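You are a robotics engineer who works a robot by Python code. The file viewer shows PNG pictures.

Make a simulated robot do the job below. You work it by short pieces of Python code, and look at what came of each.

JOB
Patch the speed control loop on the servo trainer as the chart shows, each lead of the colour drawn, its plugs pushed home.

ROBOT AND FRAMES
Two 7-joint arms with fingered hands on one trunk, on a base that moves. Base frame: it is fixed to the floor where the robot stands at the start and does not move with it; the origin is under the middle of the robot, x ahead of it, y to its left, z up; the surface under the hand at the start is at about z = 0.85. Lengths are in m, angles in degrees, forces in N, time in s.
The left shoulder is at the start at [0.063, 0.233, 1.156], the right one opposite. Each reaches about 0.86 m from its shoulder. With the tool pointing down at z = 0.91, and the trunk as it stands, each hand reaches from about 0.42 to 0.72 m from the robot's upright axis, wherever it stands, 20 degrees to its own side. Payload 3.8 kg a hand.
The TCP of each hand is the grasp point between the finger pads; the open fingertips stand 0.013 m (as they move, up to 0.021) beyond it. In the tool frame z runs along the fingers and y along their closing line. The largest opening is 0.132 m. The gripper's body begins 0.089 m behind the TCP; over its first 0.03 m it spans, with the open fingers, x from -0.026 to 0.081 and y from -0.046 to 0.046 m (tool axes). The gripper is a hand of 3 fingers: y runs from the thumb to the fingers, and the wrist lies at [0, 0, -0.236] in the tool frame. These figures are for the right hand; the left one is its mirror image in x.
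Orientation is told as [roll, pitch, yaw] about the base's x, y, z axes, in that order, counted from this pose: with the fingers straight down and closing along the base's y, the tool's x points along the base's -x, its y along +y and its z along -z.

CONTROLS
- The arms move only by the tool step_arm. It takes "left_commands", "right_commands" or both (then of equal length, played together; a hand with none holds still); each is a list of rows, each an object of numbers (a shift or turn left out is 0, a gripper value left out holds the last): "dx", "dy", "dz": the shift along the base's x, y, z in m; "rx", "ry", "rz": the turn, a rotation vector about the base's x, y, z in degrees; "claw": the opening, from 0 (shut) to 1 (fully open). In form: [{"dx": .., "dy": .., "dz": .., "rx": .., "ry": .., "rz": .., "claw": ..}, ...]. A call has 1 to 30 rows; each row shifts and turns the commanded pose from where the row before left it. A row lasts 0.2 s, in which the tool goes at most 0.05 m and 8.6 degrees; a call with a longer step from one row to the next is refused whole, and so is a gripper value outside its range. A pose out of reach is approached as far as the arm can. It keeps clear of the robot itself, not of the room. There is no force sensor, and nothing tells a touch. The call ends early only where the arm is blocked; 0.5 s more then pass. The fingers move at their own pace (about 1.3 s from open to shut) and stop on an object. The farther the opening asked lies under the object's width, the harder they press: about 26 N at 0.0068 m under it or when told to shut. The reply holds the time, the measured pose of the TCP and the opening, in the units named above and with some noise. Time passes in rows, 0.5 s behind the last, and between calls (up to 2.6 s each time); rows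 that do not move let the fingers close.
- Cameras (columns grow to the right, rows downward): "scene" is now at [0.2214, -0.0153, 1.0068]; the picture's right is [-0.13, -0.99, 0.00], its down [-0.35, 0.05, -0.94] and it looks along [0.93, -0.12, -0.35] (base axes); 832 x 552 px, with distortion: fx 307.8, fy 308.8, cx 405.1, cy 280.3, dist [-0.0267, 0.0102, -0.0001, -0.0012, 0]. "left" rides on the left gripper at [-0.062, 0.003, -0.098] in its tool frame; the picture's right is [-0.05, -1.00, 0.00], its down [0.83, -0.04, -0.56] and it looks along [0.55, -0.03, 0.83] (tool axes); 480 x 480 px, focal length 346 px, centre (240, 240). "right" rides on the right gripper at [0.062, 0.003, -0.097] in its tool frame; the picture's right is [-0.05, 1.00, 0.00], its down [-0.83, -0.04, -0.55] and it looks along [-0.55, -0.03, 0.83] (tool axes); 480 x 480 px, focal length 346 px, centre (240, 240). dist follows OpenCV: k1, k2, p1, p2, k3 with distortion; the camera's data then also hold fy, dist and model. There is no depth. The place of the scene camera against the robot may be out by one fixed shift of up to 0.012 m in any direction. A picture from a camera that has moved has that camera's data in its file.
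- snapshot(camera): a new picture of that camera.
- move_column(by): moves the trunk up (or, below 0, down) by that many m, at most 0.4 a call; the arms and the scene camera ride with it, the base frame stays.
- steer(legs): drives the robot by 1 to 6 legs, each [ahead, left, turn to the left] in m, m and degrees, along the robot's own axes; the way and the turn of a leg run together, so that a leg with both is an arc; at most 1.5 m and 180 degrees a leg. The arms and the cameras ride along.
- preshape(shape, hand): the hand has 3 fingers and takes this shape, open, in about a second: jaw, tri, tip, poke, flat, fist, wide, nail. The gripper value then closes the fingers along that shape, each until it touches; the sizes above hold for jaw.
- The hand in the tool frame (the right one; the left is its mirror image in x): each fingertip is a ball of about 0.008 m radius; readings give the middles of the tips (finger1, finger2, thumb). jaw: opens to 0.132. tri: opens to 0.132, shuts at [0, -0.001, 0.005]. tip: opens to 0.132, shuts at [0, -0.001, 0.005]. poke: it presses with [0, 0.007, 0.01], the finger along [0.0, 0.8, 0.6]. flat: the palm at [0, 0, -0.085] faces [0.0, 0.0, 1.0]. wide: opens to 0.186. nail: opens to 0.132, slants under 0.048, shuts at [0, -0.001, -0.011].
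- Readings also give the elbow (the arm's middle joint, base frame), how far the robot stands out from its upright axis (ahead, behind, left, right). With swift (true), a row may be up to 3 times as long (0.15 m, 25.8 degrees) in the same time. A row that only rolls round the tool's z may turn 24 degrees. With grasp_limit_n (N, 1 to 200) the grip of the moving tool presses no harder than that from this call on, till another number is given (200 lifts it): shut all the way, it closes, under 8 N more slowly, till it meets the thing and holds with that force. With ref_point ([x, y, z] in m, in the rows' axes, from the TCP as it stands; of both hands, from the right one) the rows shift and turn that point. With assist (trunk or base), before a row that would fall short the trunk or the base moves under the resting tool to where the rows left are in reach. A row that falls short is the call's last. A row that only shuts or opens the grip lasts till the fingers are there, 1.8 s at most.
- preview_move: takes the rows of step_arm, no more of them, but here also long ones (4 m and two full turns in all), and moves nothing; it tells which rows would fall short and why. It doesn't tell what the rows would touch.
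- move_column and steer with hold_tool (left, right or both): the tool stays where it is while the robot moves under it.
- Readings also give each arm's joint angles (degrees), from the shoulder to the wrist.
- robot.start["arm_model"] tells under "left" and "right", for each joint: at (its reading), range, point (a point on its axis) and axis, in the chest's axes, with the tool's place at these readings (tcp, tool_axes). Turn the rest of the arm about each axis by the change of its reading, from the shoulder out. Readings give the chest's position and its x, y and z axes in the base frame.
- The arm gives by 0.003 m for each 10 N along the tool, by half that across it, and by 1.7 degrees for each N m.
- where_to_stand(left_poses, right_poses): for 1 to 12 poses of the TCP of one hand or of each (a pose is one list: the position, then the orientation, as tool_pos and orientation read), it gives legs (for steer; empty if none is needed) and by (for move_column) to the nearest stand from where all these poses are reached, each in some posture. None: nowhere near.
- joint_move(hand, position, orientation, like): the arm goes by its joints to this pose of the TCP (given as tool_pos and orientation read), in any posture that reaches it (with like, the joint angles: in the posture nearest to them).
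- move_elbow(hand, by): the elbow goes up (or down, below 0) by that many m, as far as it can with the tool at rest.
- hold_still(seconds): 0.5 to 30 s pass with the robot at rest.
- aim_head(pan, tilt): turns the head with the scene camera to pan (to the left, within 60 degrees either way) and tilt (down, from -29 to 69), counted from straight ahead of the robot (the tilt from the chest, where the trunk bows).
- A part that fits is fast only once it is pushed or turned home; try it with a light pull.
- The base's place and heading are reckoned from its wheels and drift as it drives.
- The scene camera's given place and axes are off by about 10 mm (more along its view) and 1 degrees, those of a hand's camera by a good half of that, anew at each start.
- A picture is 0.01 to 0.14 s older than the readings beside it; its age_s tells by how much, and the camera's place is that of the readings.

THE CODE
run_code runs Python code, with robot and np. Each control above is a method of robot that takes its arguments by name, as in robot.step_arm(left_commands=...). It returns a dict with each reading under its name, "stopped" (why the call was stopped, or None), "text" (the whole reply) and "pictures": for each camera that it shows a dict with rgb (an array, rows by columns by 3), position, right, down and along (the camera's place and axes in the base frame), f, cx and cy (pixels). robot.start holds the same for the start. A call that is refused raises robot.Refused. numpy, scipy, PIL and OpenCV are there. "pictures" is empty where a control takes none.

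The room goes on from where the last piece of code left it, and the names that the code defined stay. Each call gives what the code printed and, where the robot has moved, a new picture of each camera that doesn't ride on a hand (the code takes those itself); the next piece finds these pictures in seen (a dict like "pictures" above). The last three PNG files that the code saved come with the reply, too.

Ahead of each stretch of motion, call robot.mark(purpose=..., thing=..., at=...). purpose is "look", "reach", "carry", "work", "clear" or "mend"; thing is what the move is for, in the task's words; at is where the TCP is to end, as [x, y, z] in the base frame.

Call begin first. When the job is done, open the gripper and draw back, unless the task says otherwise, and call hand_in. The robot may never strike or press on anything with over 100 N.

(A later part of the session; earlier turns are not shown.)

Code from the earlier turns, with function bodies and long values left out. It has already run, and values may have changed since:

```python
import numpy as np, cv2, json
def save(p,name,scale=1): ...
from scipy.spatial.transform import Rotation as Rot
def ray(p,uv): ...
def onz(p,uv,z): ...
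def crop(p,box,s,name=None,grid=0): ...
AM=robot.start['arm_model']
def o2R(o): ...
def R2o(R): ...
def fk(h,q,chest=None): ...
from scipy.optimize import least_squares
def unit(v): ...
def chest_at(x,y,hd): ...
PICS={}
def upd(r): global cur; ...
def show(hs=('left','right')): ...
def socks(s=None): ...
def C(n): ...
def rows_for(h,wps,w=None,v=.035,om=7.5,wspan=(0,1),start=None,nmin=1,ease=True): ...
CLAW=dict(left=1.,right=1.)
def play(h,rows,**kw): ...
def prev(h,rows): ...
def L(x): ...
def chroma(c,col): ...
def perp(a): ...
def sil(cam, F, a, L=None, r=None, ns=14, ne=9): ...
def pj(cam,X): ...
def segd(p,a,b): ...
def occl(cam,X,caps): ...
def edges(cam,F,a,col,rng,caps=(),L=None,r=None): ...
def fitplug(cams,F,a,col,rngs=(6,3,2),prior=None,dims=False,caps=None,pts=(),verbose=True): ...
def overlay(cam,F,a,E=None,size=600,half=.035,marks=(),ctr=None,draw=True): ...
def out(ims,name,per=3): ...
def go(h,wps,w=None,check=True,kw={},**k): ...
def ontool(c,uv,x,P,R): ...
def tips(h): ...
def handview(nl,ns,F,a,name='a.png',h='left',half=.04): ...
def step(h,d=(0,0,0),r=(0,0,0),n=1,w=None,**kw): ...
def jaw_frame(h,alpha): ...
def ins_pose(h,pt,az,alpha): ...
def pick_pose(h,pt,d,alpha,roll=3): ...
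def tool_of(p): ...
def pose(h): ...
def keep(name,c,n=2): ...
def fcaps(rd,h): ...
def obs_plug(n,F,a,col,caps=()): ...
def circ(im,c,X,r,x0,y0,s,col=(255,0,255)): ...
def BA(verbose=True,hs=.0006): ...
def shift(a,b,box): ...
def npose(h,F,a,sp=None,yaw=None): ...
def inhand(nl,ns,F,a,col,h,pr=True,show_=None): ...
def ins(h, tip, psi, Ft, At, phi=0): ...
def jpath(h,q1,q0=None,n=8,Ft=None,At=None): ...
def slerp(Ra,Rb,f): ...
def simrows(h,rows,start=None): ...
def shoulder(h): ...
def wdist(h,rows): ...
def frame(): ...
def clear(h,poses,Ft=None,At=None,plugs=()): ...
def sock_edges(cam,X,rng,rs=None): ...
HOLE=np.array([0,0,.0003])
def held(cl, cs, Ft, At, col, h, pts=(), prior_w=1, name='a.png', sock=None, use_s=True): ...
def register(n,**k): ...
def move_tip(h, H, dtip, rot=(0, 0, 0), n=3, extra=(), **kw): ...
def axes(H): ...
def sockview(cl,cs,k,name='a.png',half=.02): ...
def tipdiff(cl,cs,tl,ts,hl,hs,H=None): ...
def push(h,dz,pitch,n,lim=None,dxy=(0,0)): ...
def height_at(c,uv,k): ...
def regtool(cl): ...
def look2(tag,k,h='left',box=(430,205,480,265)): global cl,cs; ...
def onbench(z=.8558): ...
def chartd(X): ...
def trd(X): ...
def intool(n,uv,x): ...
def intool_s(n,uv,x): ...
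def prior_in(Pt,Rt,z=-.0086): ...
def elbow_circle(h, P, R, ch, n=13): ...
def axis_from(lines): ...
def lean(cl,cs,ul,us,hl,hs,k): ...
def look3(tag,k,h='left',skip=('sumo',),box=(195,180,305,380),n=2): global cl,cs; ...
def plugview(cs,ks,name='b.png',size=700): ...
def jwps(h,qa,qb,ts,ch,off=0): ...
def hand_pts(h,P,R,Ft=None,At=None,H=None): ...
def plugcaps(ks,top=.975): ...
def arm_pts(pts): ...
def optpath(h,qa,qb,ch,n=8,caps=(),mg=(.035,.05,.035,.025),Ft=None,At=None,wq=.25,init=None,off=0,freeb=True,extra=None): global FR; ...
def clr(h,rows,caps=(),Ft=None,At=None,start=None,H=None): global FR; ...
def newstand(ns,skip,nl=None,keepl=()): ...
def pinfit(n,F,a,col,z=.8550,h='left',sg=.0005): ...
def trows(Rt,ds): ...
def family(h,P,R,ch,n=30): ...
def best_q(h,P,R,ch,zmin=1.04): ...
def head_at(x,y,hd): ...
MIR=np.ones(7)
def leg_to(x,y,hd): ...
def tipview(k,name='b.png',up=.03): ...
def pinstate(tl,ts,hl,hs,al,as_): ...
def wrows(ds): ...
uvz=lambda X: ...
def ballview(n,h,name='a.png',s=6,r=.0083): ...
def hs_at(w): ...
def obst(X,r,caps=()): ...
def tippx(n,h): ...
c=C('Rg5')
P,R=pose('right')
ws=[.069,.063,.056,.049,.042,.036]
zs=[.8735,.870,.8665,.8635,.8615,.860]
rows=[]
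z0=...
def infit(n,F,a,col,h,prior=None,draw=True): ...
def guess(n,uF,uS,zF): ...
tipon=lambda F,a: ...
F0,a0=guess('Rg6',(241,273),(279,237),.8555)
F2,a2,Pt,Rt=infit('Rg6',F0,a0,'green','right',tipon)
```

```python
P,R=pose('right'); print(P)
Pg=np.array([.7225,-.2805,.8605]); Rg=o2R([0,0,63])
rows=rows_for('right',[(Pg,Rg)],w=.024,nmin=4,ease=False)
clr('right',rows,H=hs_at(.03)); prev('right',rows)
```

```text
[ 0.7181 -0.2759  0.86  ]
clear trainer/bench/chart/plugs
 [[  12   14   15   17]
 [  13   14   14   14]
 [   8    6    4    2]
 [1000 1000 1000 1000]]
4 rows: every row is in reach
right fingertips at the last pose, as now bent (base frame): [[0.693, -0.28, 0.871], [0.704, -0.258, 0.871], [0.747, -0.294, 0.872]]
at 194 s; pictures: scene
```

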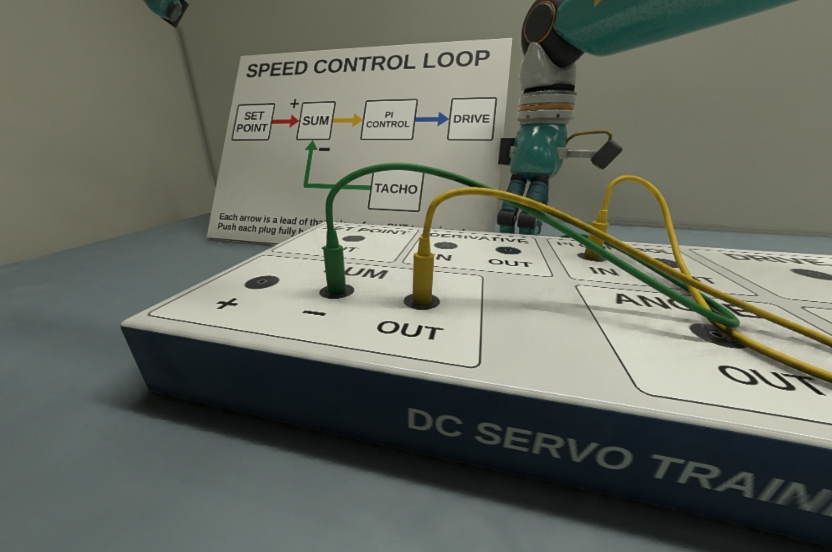

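```python
Pg=np.array([.7225,-.2805,.8605]); Rg=o2R([0,0,64.5])
robot.mark(purpose='reach',thing="green lead's second plug",at=L(Pg))
rows=rows_for('right',[(Pg,Rg)],w=.024,nmin=4,ease=False)
r=play('right',rows); show(['right'])
keep('Rg7','right',1); save(PICS['Rg7'],'a.png',2)
F2,a2,Pt,Rt=infit('Rg7',F2+[.004,-.003,0],a2,'green','right',tipon)
```

```text
t 195.6 stopped None base [0.08, -0.3225, 14.2] chest [0.0978, -0.3198, 1.1385] head [4.9, 25.0]
right [0.7214, -0.2807, 0.8614] [0.0, 0.2, 64.2] w 0.0248 q [98.9, 33.6, -72.9, 52.0, -93.0, 86.1, 79.1] elb [0.5209, -0.5022, 1.1175] 
   tips [[0.0124, 0.0186, -0.0103], [-0.0117, 0.0195, -0.0108], [-0.0006, -0.0209, -0.0118]]
F [ 0.7331 -0.2608  0.8556] a [ 0.6145  0.6758 -0.407 ] dims [0.03   0.0058] n [2] rms 0.00 sd mm [14.54 37.12  8.52] deg [40.1 53. ]
az 47.7 el -24.0 in tool F [-23.3  -2.9   3.5] shoulder [ 3.   5.  -8.6] relief end [ 11.7   7.6 -12.7] a [-0.877 -0.262  0.403]
at 196 s; pictures: scene, a.png, b.png
```

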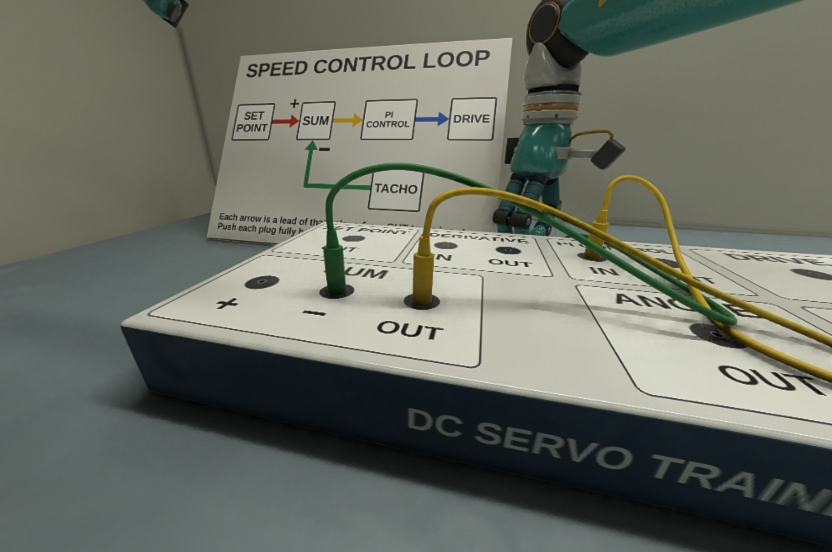

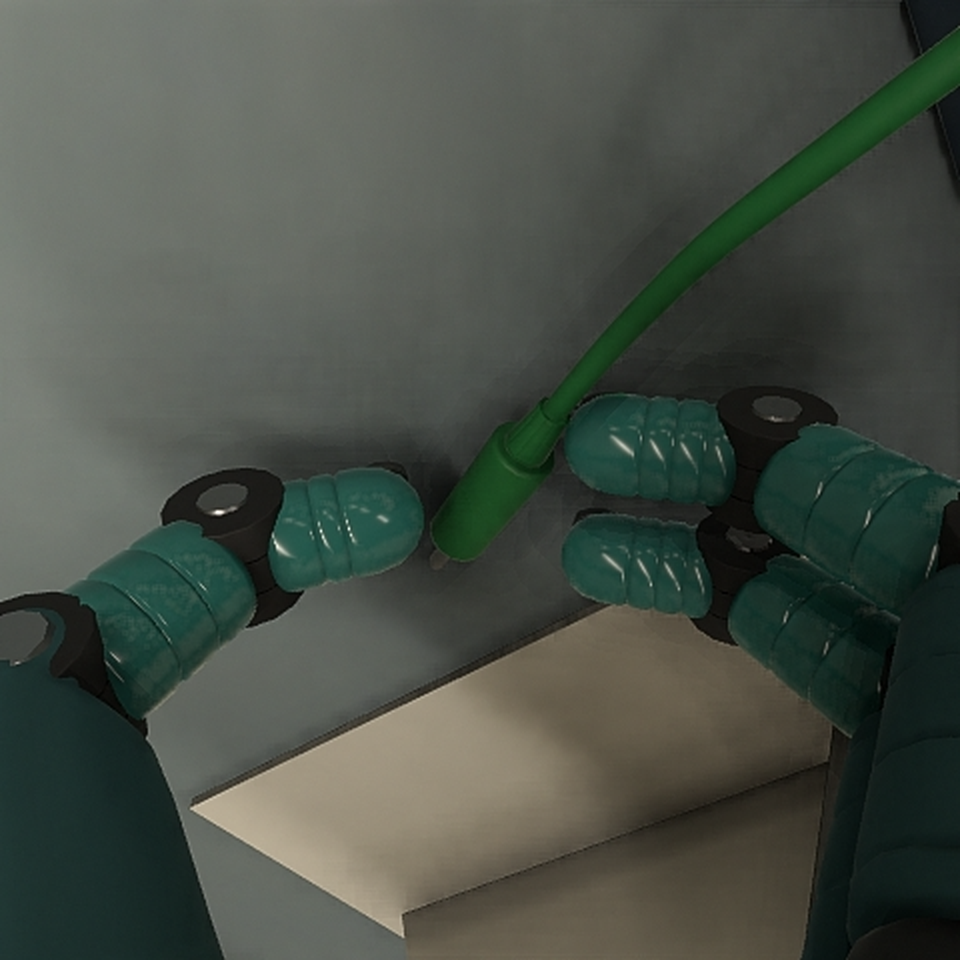

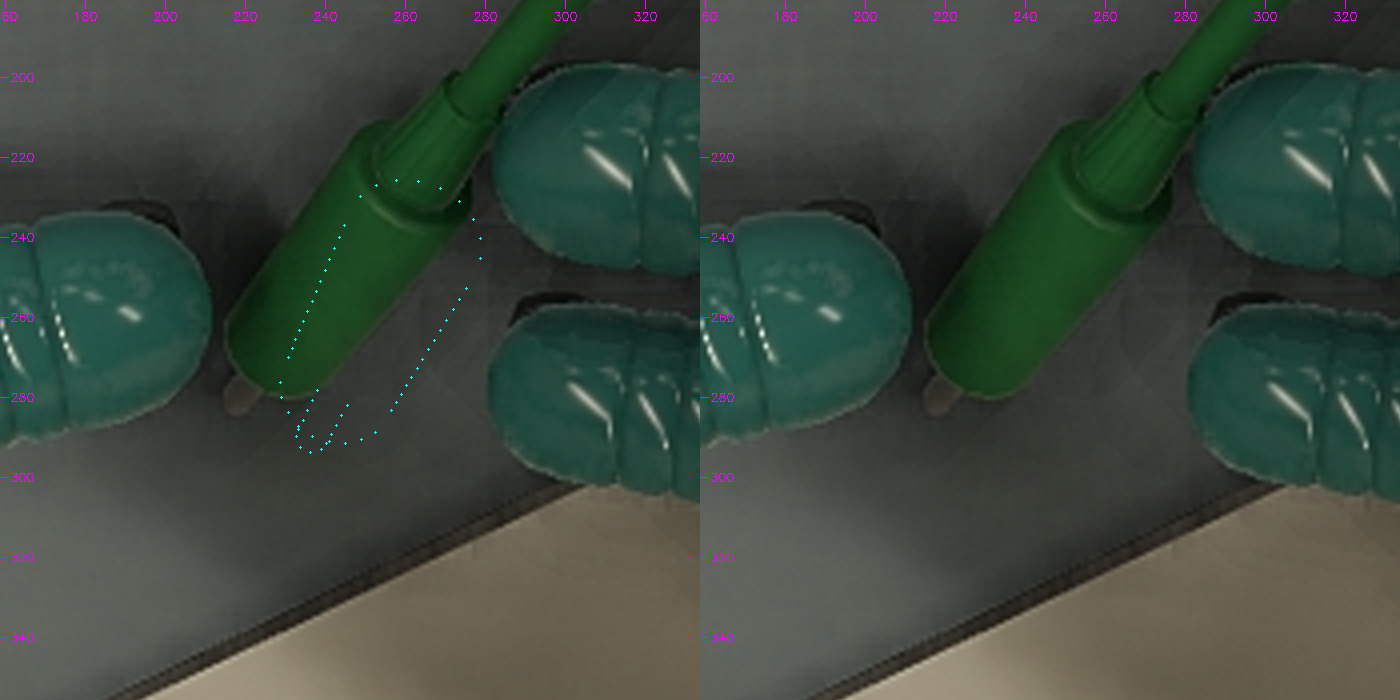

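```python
F0,a0=guess('Rg7',(229,267),(262,225),.8555); print(F0,a0)
F2,a2,Pt,Rt=infit('Rg7',F0,a0,'green','right',tipon); print(Pt)
```

```text
[ 0.7351 -0.2683  0.8555] [ 0.7533  0.5617 -0.3421]
F [ 0.7354 -0.2683  0.855 ] a [ 0.7541  0.5606 -0.3422] dims [0.03   0.0058] n [31] rms 0.13 sd mm [0.29 0.31 0.39] deg [0.6 0.8]
az 36.6 el -20.0 in tool F [-17.6  -8.3   4.1] shoulder [ 7.4  4.9 -6.1] relief end [15.7  9.3 -9.4] a [-0.833 -0.438  0.339]
[ 0.7204 -0.2806  0.8591]
at 196 s; pictures: b.png
```

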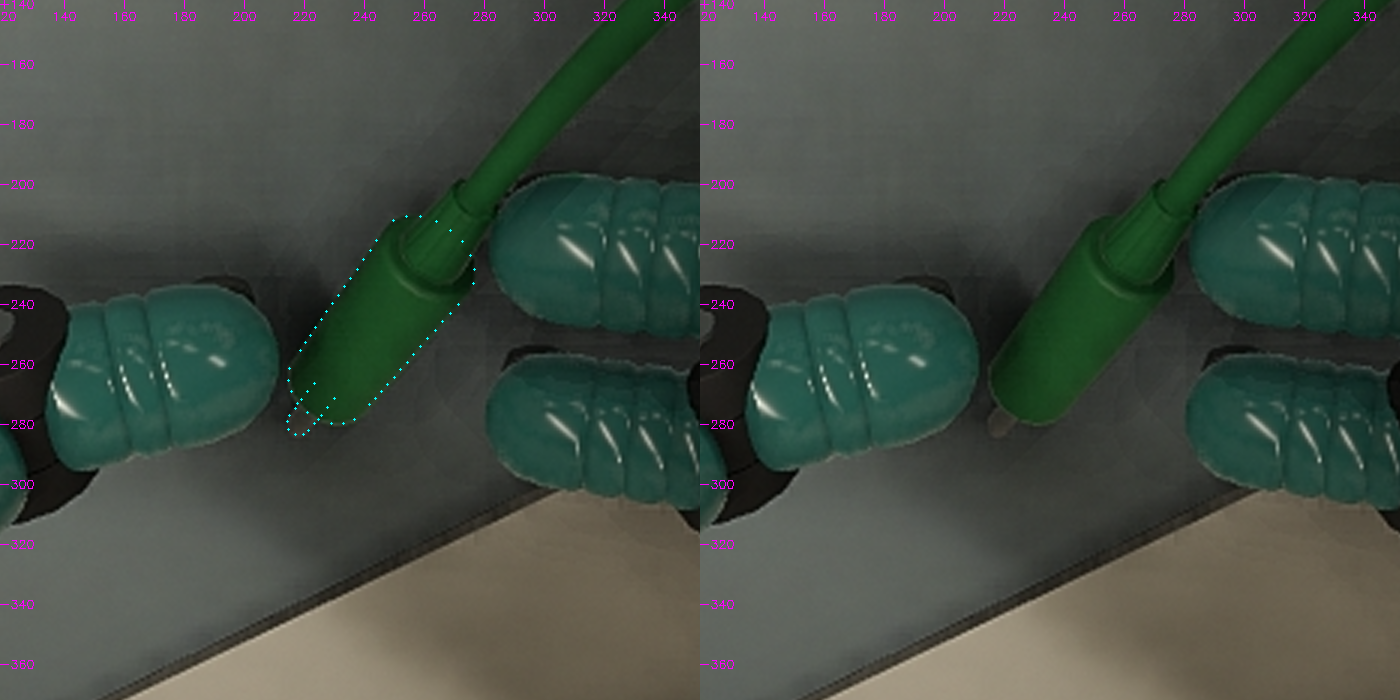

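```python
P,R=pose('right'); print(P)
Pg=np.array([.7200,-.2893,.8567]); Rg=o2R([0,0,50.5])
rows=rows_for('right',[(Pg,Rg)],w=.019,nmin=4,ease=False,start=(np.array([.7212,-.2806,.8600]),R))
clr('right',rows,H=hs_at(.021),start=(np.array([.7212,-.2806,.8600]),R)); prev('right',rows)
```

```text
[ 0.7204 -0.2805  0.8592]
clear trainer/bench/chart/plugs
 [[  18   19   20   21]
 [  13   12   11   10]
 [   4    2    0   -1]
 [1000 1000 1000 1000]]
4 rows: every row is in reach
right fingertips at the last pose, as now bent (base frame): [[0.697, -0.286, 0.868], [0.713, -0.268, 0.868], [0.736, -0.303, 0.869]]
at 196 s; pictures: scene
```

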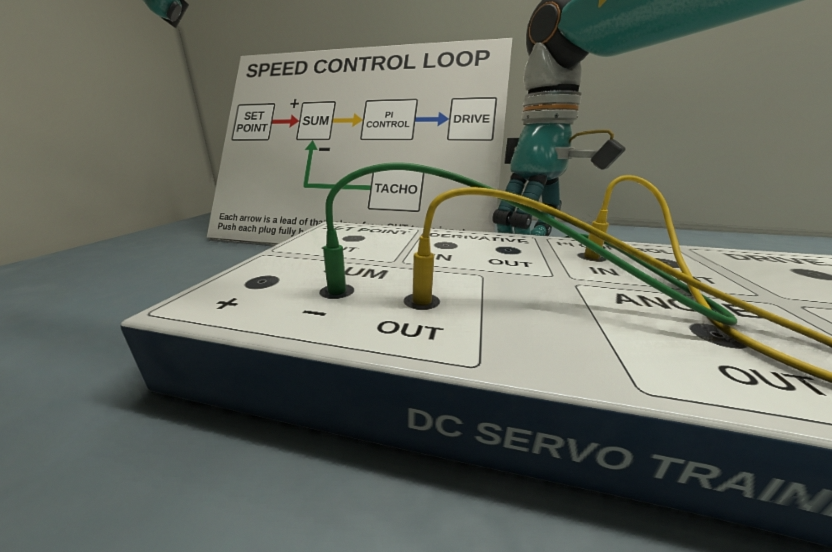

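```python
P0=np.array([.7207,-.2806,.8596])
Pg=np.array([.7203,-.2905,.8562]); Rg=o2R([0,0,54.5])
rows=rows_for('right',[(Pg,Rg)],w=.019,nmin=4,ease=False,start=(P0,R))
clr('right',rows,H=hs_at(.021),start=(P0,R))
robot.mark(purpose='reach',thing="green lead's second plug",at=L(Pg))
r=play('right',rows); show(['right'])
keep('Rg8','right',1); save(PICS['Rg8'],'a.png',2)
```

```text
clear trainer/bench/chart/plugs
 [[  17   18   18   19]
 [  12   12   11   10]
 [   5    4    3    3]
 [1000 1000 1000 1000]]
t 197.2 stopped None base [0.08, -0.3225, 14.2] chest [0.0978, -0.3198, 1.1385] head [4.9, 25.0]
right [0.7198, -0.2913, 0.857] [0.2, -0.1, 54.4] w 0.0188 q [97.8, 35.7, -72.6, 54.7, -93.0, 85.5, 89.4] elb [0.5201, -0.5118, 1.1145] 
   tips [[0.0117, 0.0172, -0.011], [-0.0122, 0.0172, -0.0111], [-0.0001, -0.0181, -0.0125]]
at 197 s; pictures: scene, a.png
```

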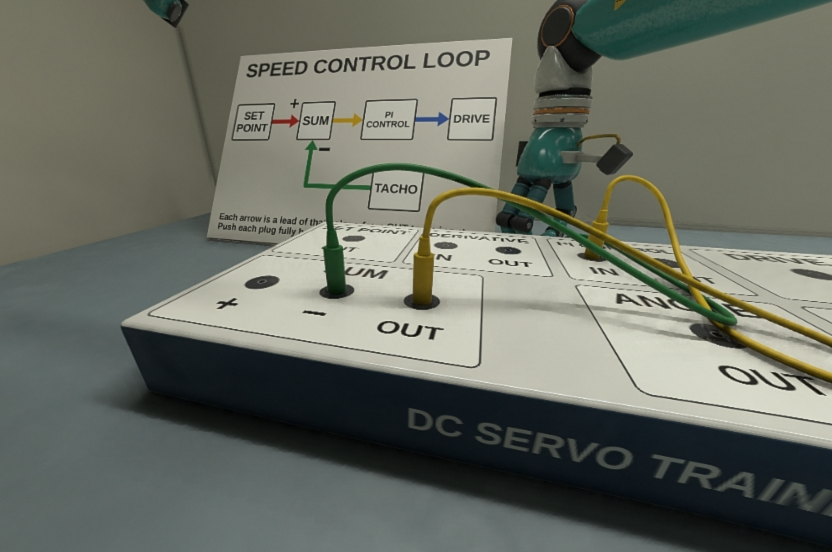

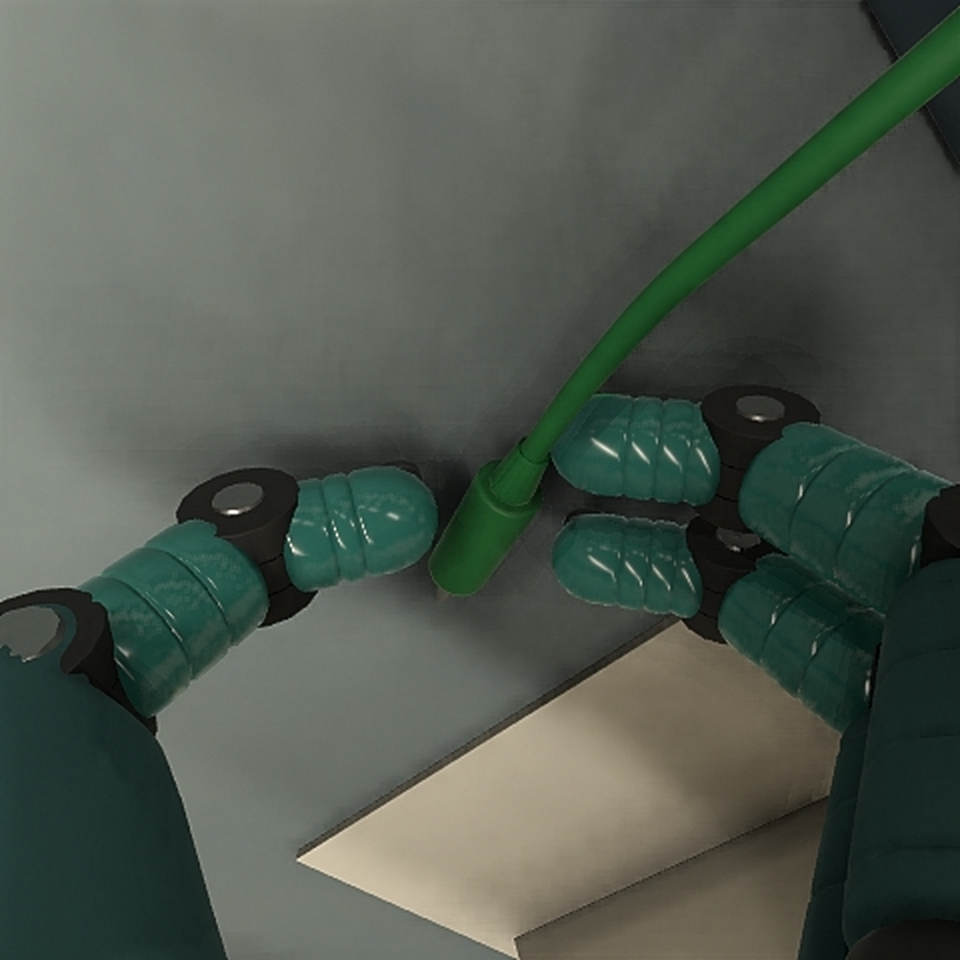

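```python
F0,a0=guess('Rg8',(228,285),(256,245),.8555); print(F0,a0)
F2,a2,Pt,Rt=infit('Rg8',F0,a0,'green','right',tipon); print(Pt)
```

```text
[ 0.7396 -0.2769  0.8555] [ 0.8108  0.4761 -0.3404]
F [ 0.7385 -0.2778  0.8558] a [ 0.7778  0.4961 -0.3858] dims [0.03   0.0058] n [26] rms 0.25 sd mm [0.39 0.35 0.47] deg [0.7 0.8]
az 32.5 el -22.7 in tool F [-21.7  -8.4  -1. ] shoulder [  4.    2.  -12.6] relief end [ 12.5   5.4 -16.5] a [-0.855 -0.345  0.387]
[ 0.7191 -0.2906  0.8547]
at 197 s; pictures: b.png
```

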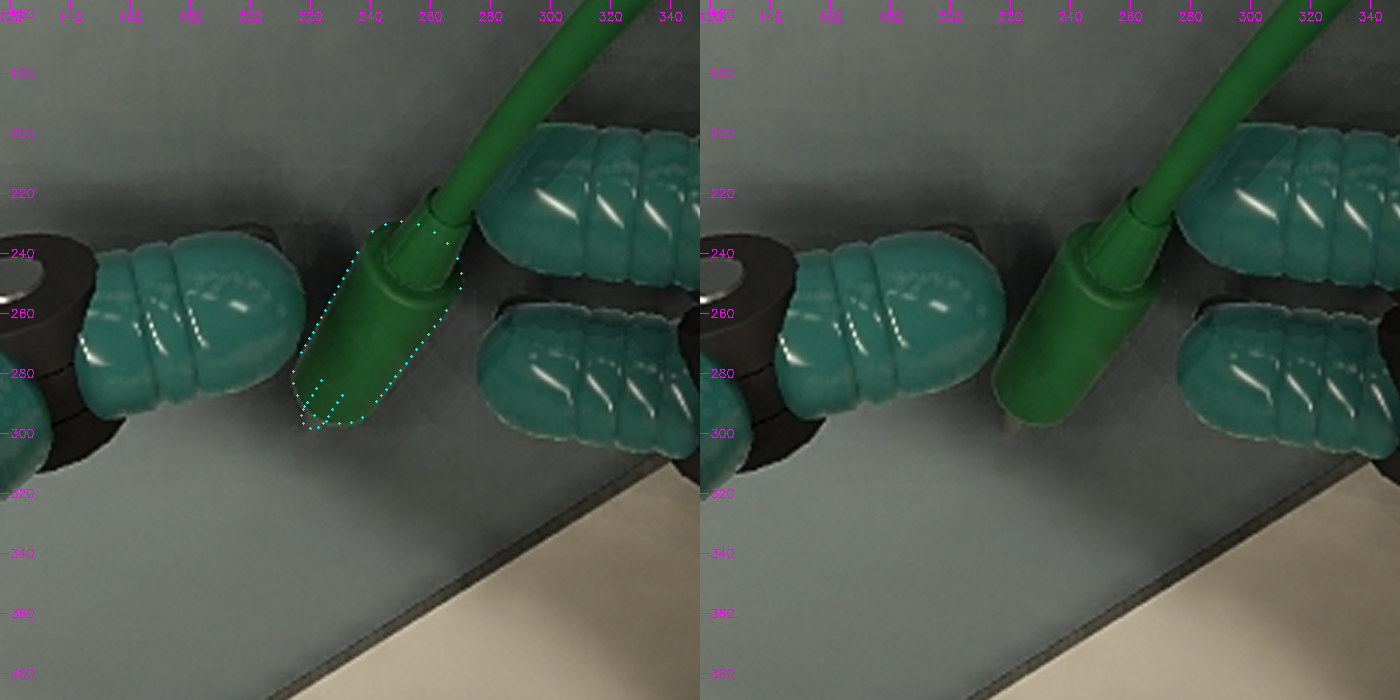

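```python
rows=trows(Rt,[(-1.5,0,-2.5)])+[dict(claw=.012/.132),dict(claw=.0055/.132),dict()]
r=play('right',rows,grasp_limit_n=5); show(['right'])
keep('Rg9','right',1); save(PICS['Rg9'],'a.png',2)
```

```text
t 199.2 stopped None base [0.08, -0.3225, 14.2] chest [0.0978, -0.3197, 1.1385] head [4.9, 25.0]
right [0.7213, -0.2899, 0.8583] [0.2, -0.1, 54.4] w 0.0086 q [98.2, 35.3, -72.5, 53.7, -92.9, 85.8, 88.9] elb [0.5218, -0.5113, 1.12] 
   tips [[0.0116, 0.0107, -0.0099], [-0.0118, 0.011, -0.0121], [-0.0003, -0.0114, -0.013]]
at 199 s; pictures: scene, a.png
```

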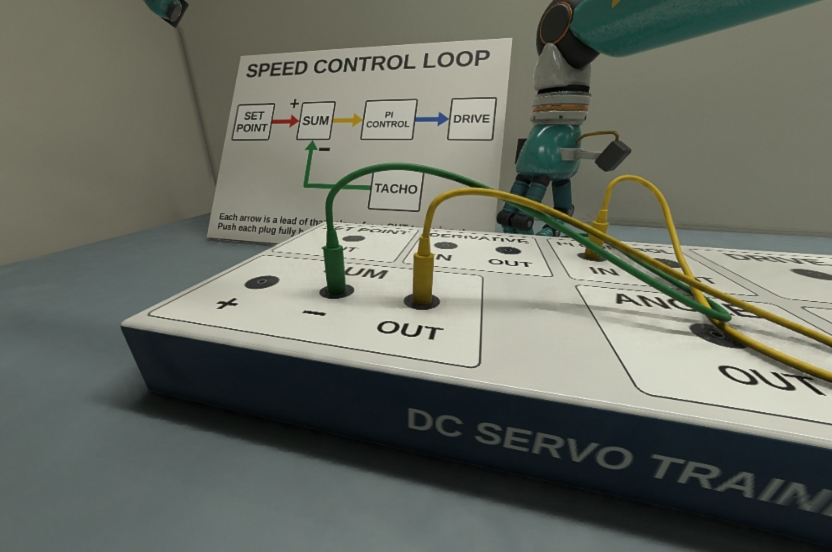

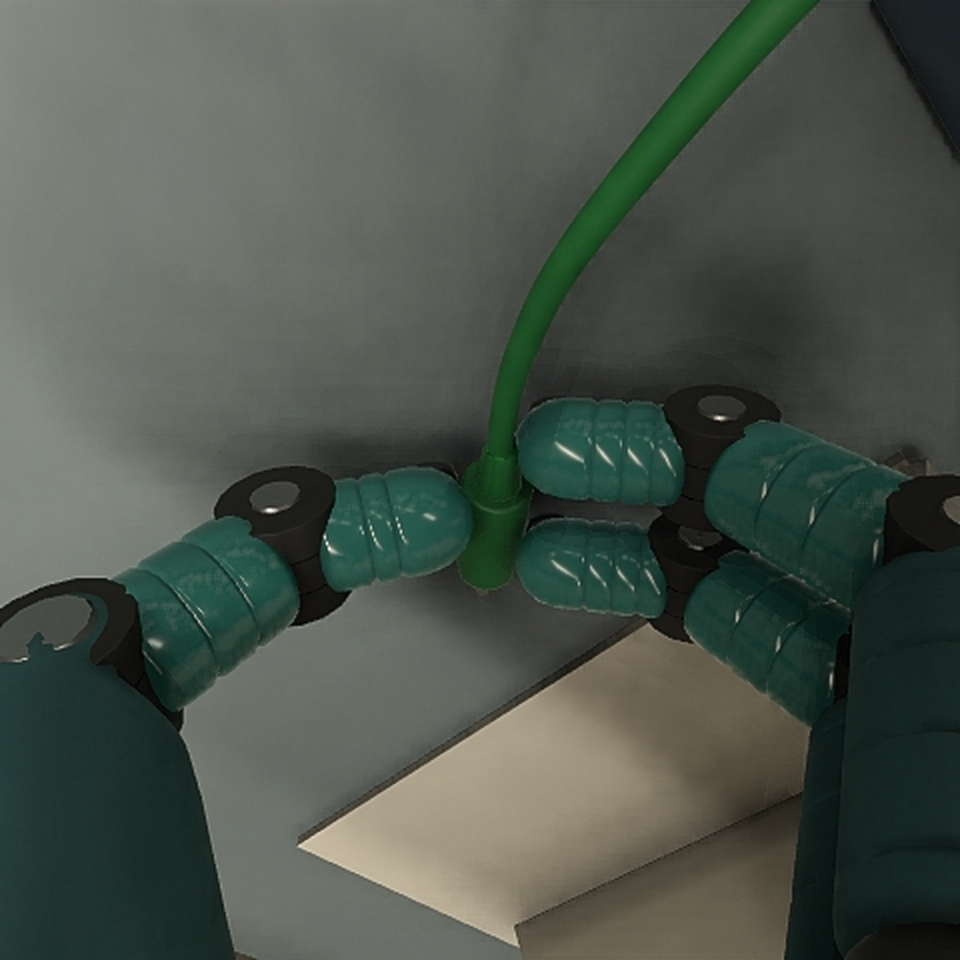

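```python
F0,a0=guess('Rg9',(243,282),(249,243),.8555); print(F0,a0)
F2,a2,Pt,Rt=infit('Rg9',F0,a0,'green','right',tipon); print(Pt)
cc=C('Rg9'); crop(cc,(205,195,295,310),8,'a.png',10);
```

```text
[ 0.7384 -0.2707  0.8555] [ 0.6188  0.6776 -0.3974]
F [ 0.7382 -0.2712  0.8553] a [ 0.627   0.6808 -0.3787] dims [0.03   0.0058] n [7] rms 0.15 sd mm [0.46 0.53 0.6 ] deg [0.8 1.2]
az 47.4 el -22.3 in tool F [-24.4  -2.9   3.1] shoulder [ 3.1  0.6 -8.3] relief end [ 12.3   1.7 -12.1] a [-0.917 -0.117  0.38 ]
[ 0.7216 -0.2894  0.8583]
at 199 s; pictures: b.png, a.png
```

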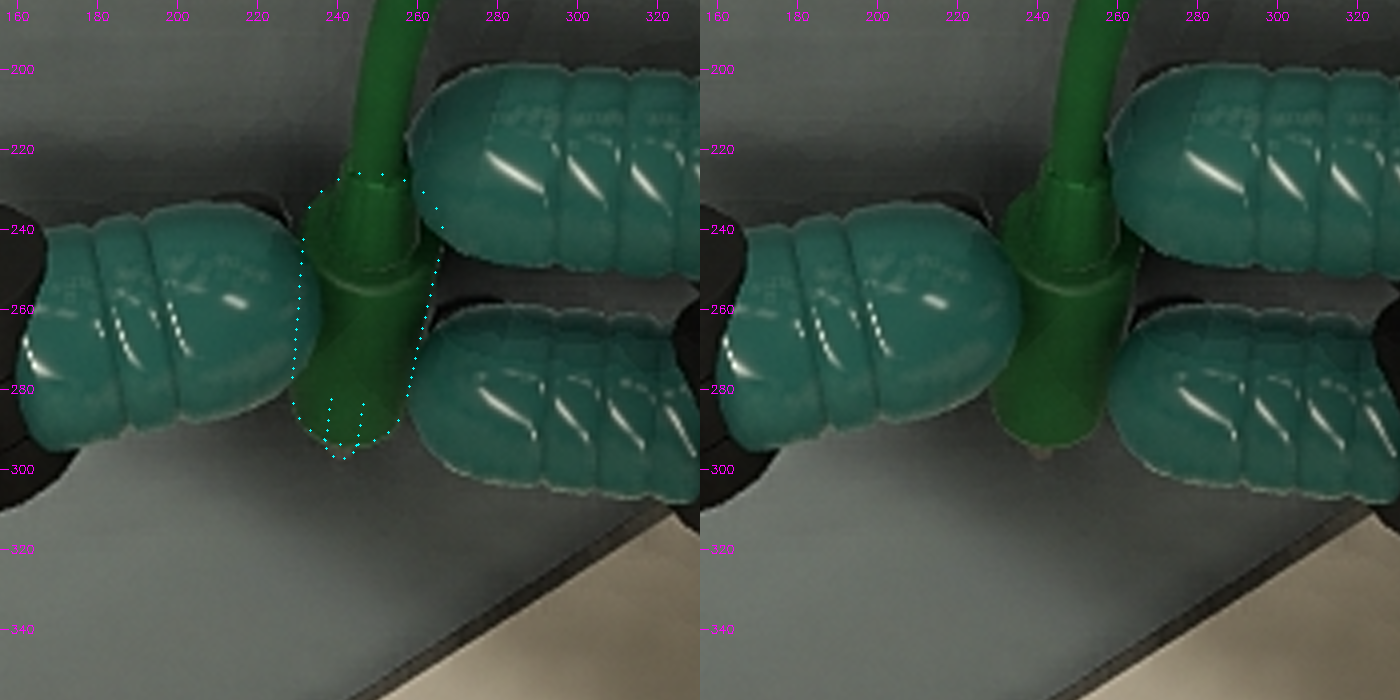

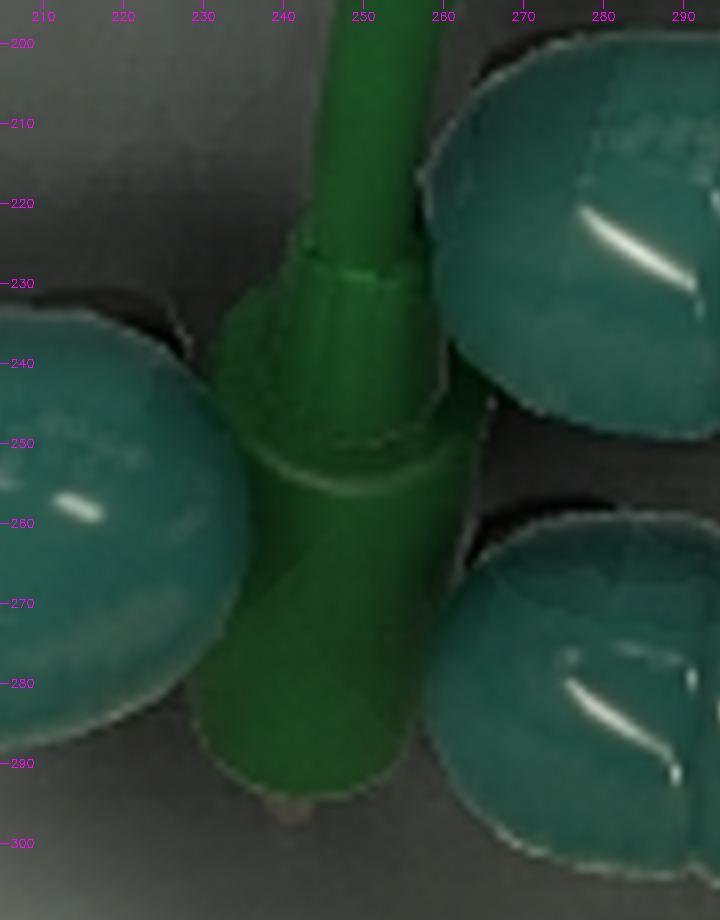

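```python
robot.mark(purpose='reach',thing="green lead's second plug",at=[.7225,-.2885,.8500])
rows=trows(Rt,[(-.5,0,3),(-.5,0,3),(-.3,0,2)])
r=play('right',rows); show(['right'])
keep('Rg10','right',1)
cc=C('Rg10'); crop(cc,(195,185,305,340),6,'a.png',10); print(tool_of(PICS['Rg10'])[0])
```

```text
t 200.3 stopped None base [0.08, -0.3225, 14.2] chest [0.0977, -0.3198, 1.1385] head [4.9, 25.0]
right [0.7241, -0.2892, 0.8508] [0.2, -0.1, 54.4] w 0.0062 q [97.6, 34.6, -72.8, 52.9, -93.2, 85.1, 88.6] elb [0.5211, -0.5098, 1.1139] 
   tips [[0.0121, 0.0101, -0.0123], [-0.0123, 0.0107, -0.0116], [-0.0007, -0.0119, -0.012]]
[ 0.7226 -0.2888  0.85  ]
at 200 s; pictures: scene, a.png
```

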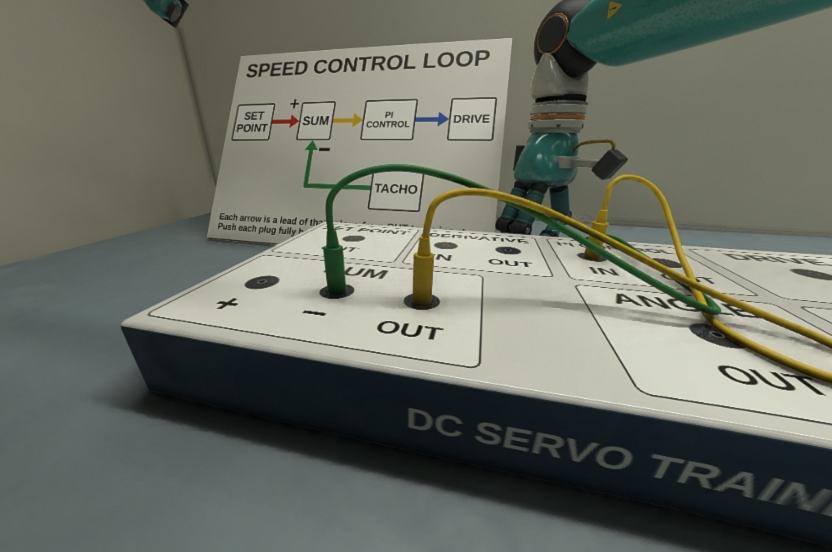

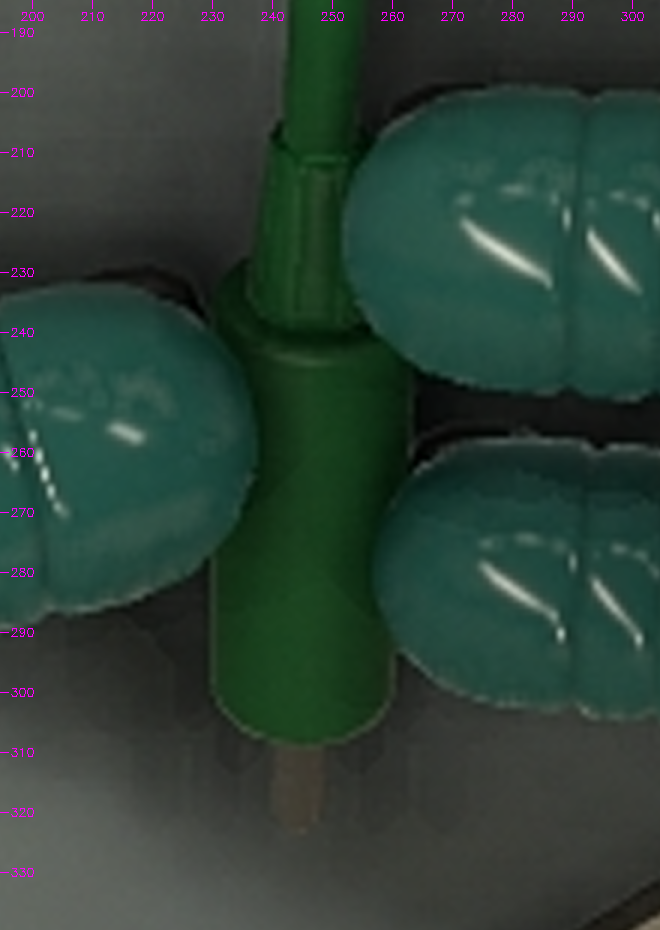

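```python
F0,a0=guess('Rg10',(245,298),(246.5,235),.8553); print(F0,a0)
c=C('Rg10'); Pt,Rt=tool_of(PICS['Rg10'])
F,a,E=fitplug([c],F0,a0,'green',caps=[fcaps(PICS['Rg10']['rd'],'right')],prior=lambda F,a:np.array([(F[2]-.8553)/.0004]),rngs=(3,2),pts=[(c,.0125,np.array([244.5,320.5]),.7),(c,-.03,np.array([246.3,235.5]),1.5)])
print('in tool F',(Rt.T@(F-Pt)*1e3).round(1),'shoulder',(Rt.T@(F-a*.03-Pt)*1e3).round(1),'a',(Rt.T@a).round(3))
out([overlay(c,F,a,size=800,half=.03)],'b.png')
print([k for k in PICS if k.startswith('L')])
```

```text
[ 0.7396 -0.2688  0.8553] [ 0.6337  0.7728 -0.0346]
F [ 0.7396 -0.2691  0.8552] a [ 0.6524  0.7575 -0.0252] dims [0.03   0.0058] n [6] rms 0.41 sd mm [0.38 0.41 0.4 ] deg [0.9 1.8]
in tool F [-25.9  -2.4  -5.2] shoulder [ 3.9  0.3 -6. ] a [-0.995 -0.091  0.028]
['L0', 'L1', 'L2', 'L3', 'L4', 'L5', 'L6', 'L7', 'L8', 'L9', 'L10', 'L11', 'L12', 'L13', 'L14', 'L15', 'L16', 'L17', 'L19', 'L20', 'L21', 'L22', 'L23', 'Ly2', 'Ly3', 'Ly4', 'Ly5', 'Ly6', 'Ly7', 'Ly8', 'Ly9', 'Ly10', 'Ly11', 'Ly12', 'Ly13', 'L2a', 'L2b', 'L2c', 'L2d', 'L2e', 'L2f', 'L2g', 'L2h', 'L2i', 'L2j', 'L2k', 'Lg1', 'Lg2', 'Lg3', 'Lg4', 'Lg5', 'Lg6', 'Lg7', 'Lg8', 'Lg9', 'Lg10', 'Lg11', 'Lg12', 'Lg13', 'Lg14', 'Lg15', 'Lg16', 'Lg17', 'Lg18', 'Lg19', 'Lg20', 'Lg21', 'Lg22', 'Lg23', 'Lg24', 'Lg25', 'Lg26']
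at 200 s; pictures: b.png
```

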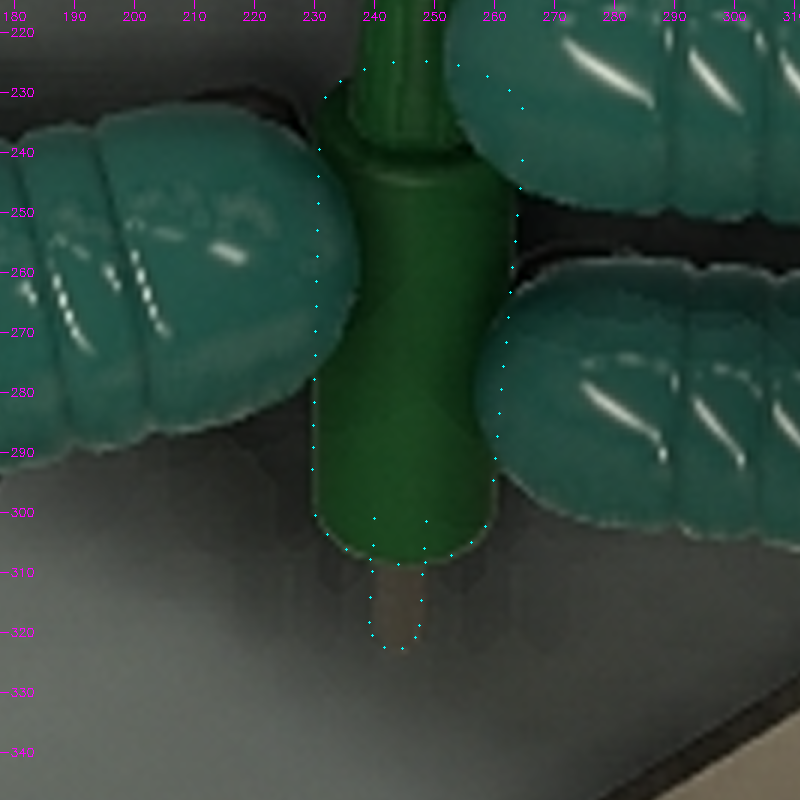

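```python
keep('Sg20','scene',3); keep('Lg27','left',2)
crop(C('Sg20'),(500,150,830,400),4,'a.png',20); save(PICS['Lg27'],'b.png',2)
```

```text
at 200 s; pictures: a.png, b.png
```

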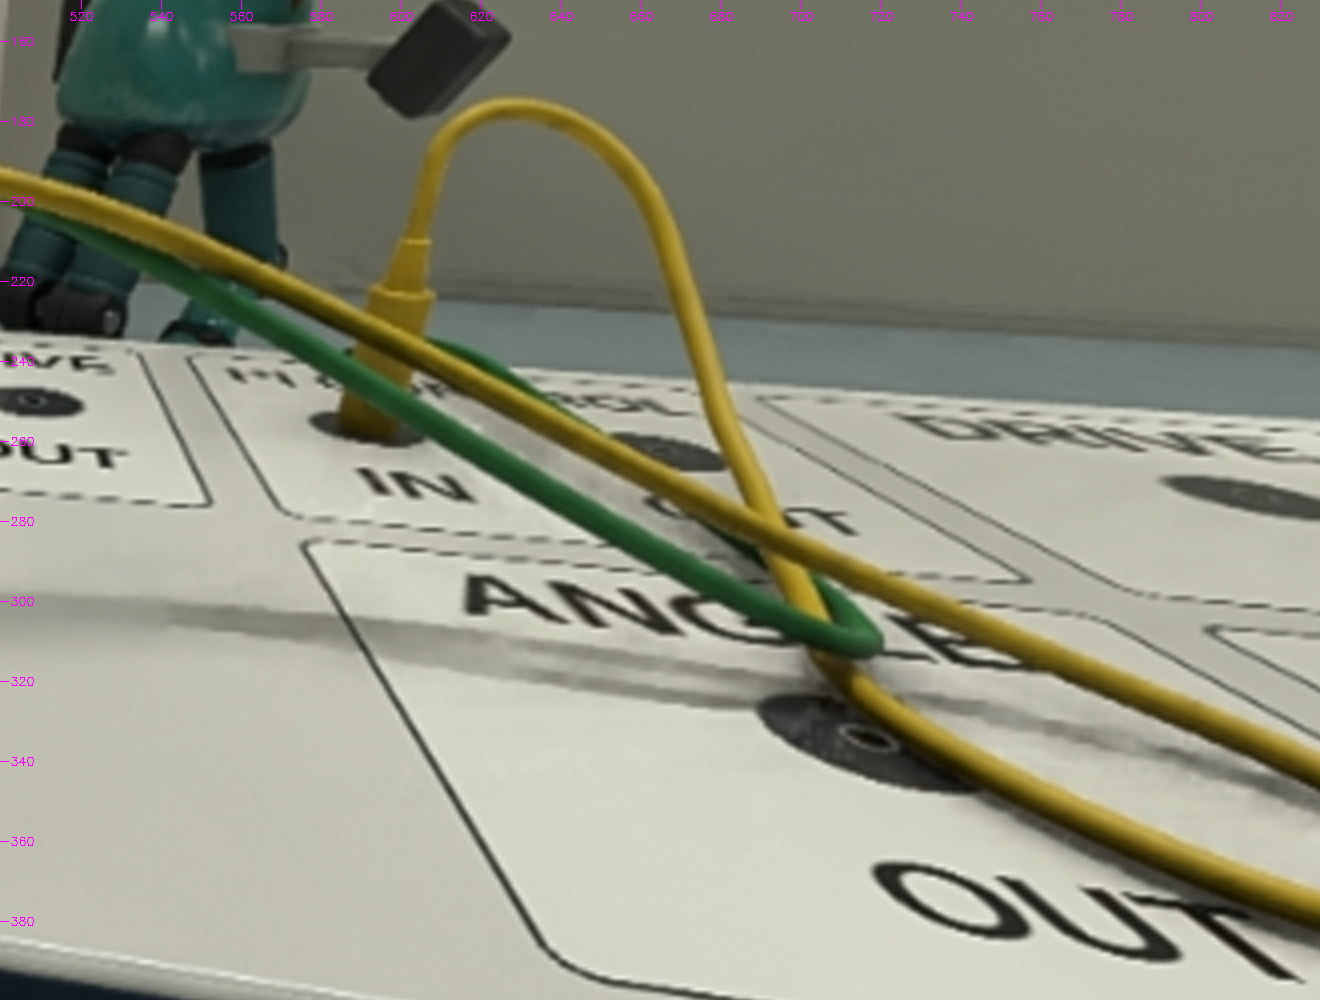

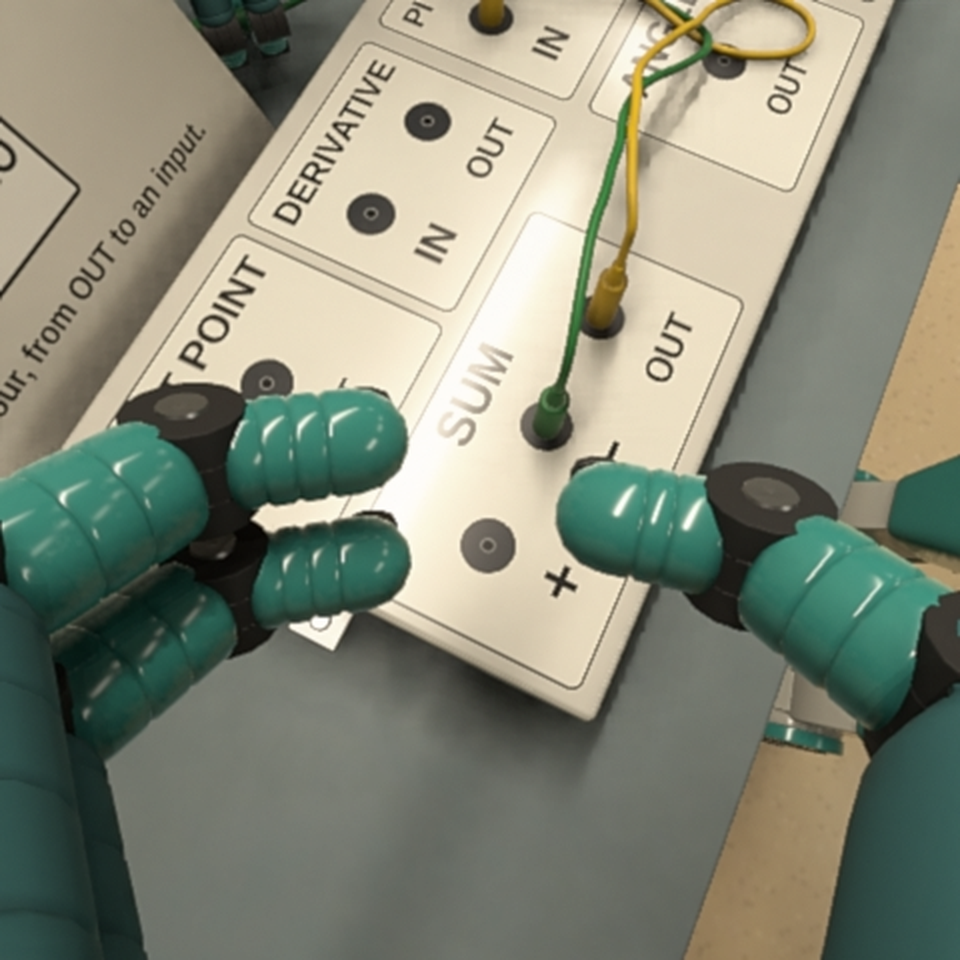

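```python
print(np.array(AM['right']['range']),MIR,HOLE)
```

```text
[[ -66.  170.]
 [ -23.  147.]
 [-147.  147.]
 [   2.  144.]
 [-164.  164.]
 [-115.  115.]
 [-172.  172.]] [1. 1. 1. 1. 1. 1. 1.] [0.     0.     0.0003]
at 200 s; pictures: none, as the robot has not moved
```

```python
FtR=np.array([-.0259,-.0024,-.006]); AtR=unit([-.995,-.1,0])
rg=np.array(AM['right']['range'])
def solve_q(h,P,R,ch,seed,zmin=1.0,zmax=1.2,wq=0):
    rg=np.array(AM[h]['range']); q0=np.array(seed,float)
    def f(q):
        p,r,pts=fk(h,q,ch); m=np.minimum(q-rg[:,0],rg[:,1]-q)
        return np.r_[(p-P)*300,Rot.from_matrix(r@R.T).as_rotvec()*60,np.maximum(0,40-m)*.02,max(0,zmin-pts[3][2])*30,max(0,pts[3][2]-zmax)*5,(q-q0)*wq]
    q=least_squares(f,q0,max_nfev=40,x_scale=30).x; p,r,pts=fk(h,q,ch)
    m=np.min(np.minimum(q-rg[:,0],rg[:,1]-q)) if np.linalg.norm(p-P)<.002 else -50
    return m,q,pts[3]
T=socks()['tacho']
for b in[(.08,-.3225,14.2),(.08,-.40,5),(.08,-.45,0),(.08,-.48,-10),(.04,-.45,0),(.1,-.55,0)]:
  ch=chest_at(*b); hd=head_at(*b); az=np.degrees(np.arctan2(T[1]-hd[1],T[0]-hd[0])); print('base',b,'view az %.0f'%az)
  for psi in(30,50,70,90):
    P,R=ins('right',T+[0,0,.01],psi,FtR,AtR,3)
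    o=[]
    for seed in([60,60,-60,110,60,-40,40],[60,60,-60,110,-40,40,140]):
        m,q,e=solve_q('right',P,R,ch,seed); o.append('%3d %s %s'%(m,q.round().astype(int),e.round(2)))
    print('  ',psi,' | '.join(o))
```

```text
base (0.08, -0.3225, 14.2) view az -50
   30  -5 [-26  52  -2 150 -48 -22 170] [ 0.09 -0.82  0.99] |  -5 [-26  52  -2 150 -48 -22 170] [ 0.09 -0.82  0.99]
   50   4 [-27  52  13 139 137 -12  -5] [ 0.09 -0.83  0.99] |   4 [-29  59  11 139   2   9 132] [ 0.11 -0.85  1.03]
   70  16 [-19  58  16 126 147 -38  -8] [ 0.14 -0.84  1.  ] |  18 [-28  91   3 126  32  38 112] [ 0.23 -0.86  1.14]
   90  12 [ -5  64   9 112 152 -61  -9] [ 0.21 -0.84  1.  ] |  31 [ -1  95 -18 113  12  56 132] [ 0.28 -0.85  1.14]
base (0.08, -0.4, 5) view az -33
   30  -5 [ 35  69 -64 150 -49 -61 175] [ 0.27 -0.9   1.  ] |  -5 [ 35  69 -64 150 -49 -61 175] [ 0.27 -0.9   1.  ]
   50   2 [ 10  67 -26 142 -33 -14 166] [ 0.19 -0.92  0.99] |   2 [ 10  67 -26 142 -33 -14 166] [ 0.19 -0.92  0.99]
   70  15 [ 14  68 -19 129 147 -18  -7] [ 0.2  -0.92  0.99] |  14 [ 21  78 -32 129  11  16 132] [ 0.23 -0.93  1.04]
   90  11 [ 27  67 -25 114 152 -45  -9] [ 0.25 -0.91  1.  ] |  28 [ 60  85 -72 116  15  42 132] [ 0.31 -0.91  1.11]
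base (0.08, -0.45, 0) view az -15
   30  -4 [ 62  56 -86 145 -44 -74 176] [ 0.34 -0.89  1.  ] |  -4 [ 62  56 -86 145 -44 -74 176] [ 0.34 -0.89  1.  ]
   50  -1 [ 41  65 -57 140 -38 -29 174] [ 0.26 -0.95  0.99] |  -1 [ 41  65 -57 140 -38 -29 174] [ 0.26 -0.95  0.99]
   70  15 [ 37  65 -42 128 141  -8  -1] [ 0.24 -0.95  0.99] |  15 [ 42  69 -50 128  10   6 132] [ 0.26 -0.96  1.01]
   90  11 [ 46  63 -44 113 152 -37  -8] [ 0.28 -0.94  0.99] |  30 [ 73  73 -82 114  17  35 132] [ 0.33 -0.94  1.09]
base (0.08, -0.48, -10) view az 5
   30  -4 [ 73  42 -90 137 -37 -73 177] [ 0.33 -0.9   1.  ] |  -4 [ 73  42 -90 137 -37 -73 177] [ 0.33 -0.9   1.  ]
   50  -2 [ 62  54 -74 133 -35 -32 175] [ 0.27 -0.95  0.99] |  -2 [ 62  54 -74 133 -35 -32 175] [ 0.27 -0.95  0.99]
   70  23 [ 57  55 -61 121 138  -5   4] [ 0.25 -0.96  0.99] |  22 [ 62  56 -66 121  12   4 132] [ 0.27 -0.96  1.01]
   90  10 [ 63  50 -59 105 153 -36  -8] [ 0.29 -0.94  0.99] |  38 [ 88  56 -93 105  22  35 131] [ 0.33 -0.94  1.1 ]
base (0.04, -0.45, 0) view az -13
   30  -4 [ 60  57 -77 140 -39 -66 176] [ 0.29 -0.9   1.  ] |  -4 [ 60  57 -77 140 -39 -66 176] [ 0.29 -0.9   1.  ]
   50  -1 [ 44  64 -54 133 -34 -24 173] [ 0.23 -0.94  0.99] |  -1 [ 44  64 -54 133 -34 -24 173] [ 0.23 -0.94  0.99]
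   70  17 [ 42  63 -43 121 147 -11  -4] [ 0.23 -0.94  0.99] |  22 [ 50  68 -54 121  14  10 132] [ 0.25 -0.95  1.02]
   90  10 [ 51  60 -45 104 154 -41  -9] [ 0.27 -0.92  0.99] |  38 [ 81  69 -88 105  21  40 132] [ 0.32 -0.92  1.11]
base (0.1, -0.55, 0) view az 17
   30 -24 [-47 -47 -45 132  36 -49  -7] [-0.   -0.53  0.99] |  -5 [ 78  32 -98 137 -37 -95 177] [ 0.44 -0.86  0.99]
   50  -3 [ 68  49 -85 138 -39 -55 176] [ 0.39 -0.96  1.  ] |  -3 [ 68  49 -85 138 -39 -55 176] [ 0.39 -0.96  1.  ]
   70   3 [ 57  55 -66 130 -29 -14 169] [ 0.35 -1.    0.99] |   3 [ 57  55 -66 130 -29 -14 169] [ 0.35 -1.    0.99]
   90  13 [ 59  54 -60 116 150 -19  -7] [ 0.36 -0.99  0.99] |  27 [ 72  58 -77 117  16  17 132] [ 0.39 -0.99  1.05]
at 200 s; pictures: none, as the robot has not moved
```

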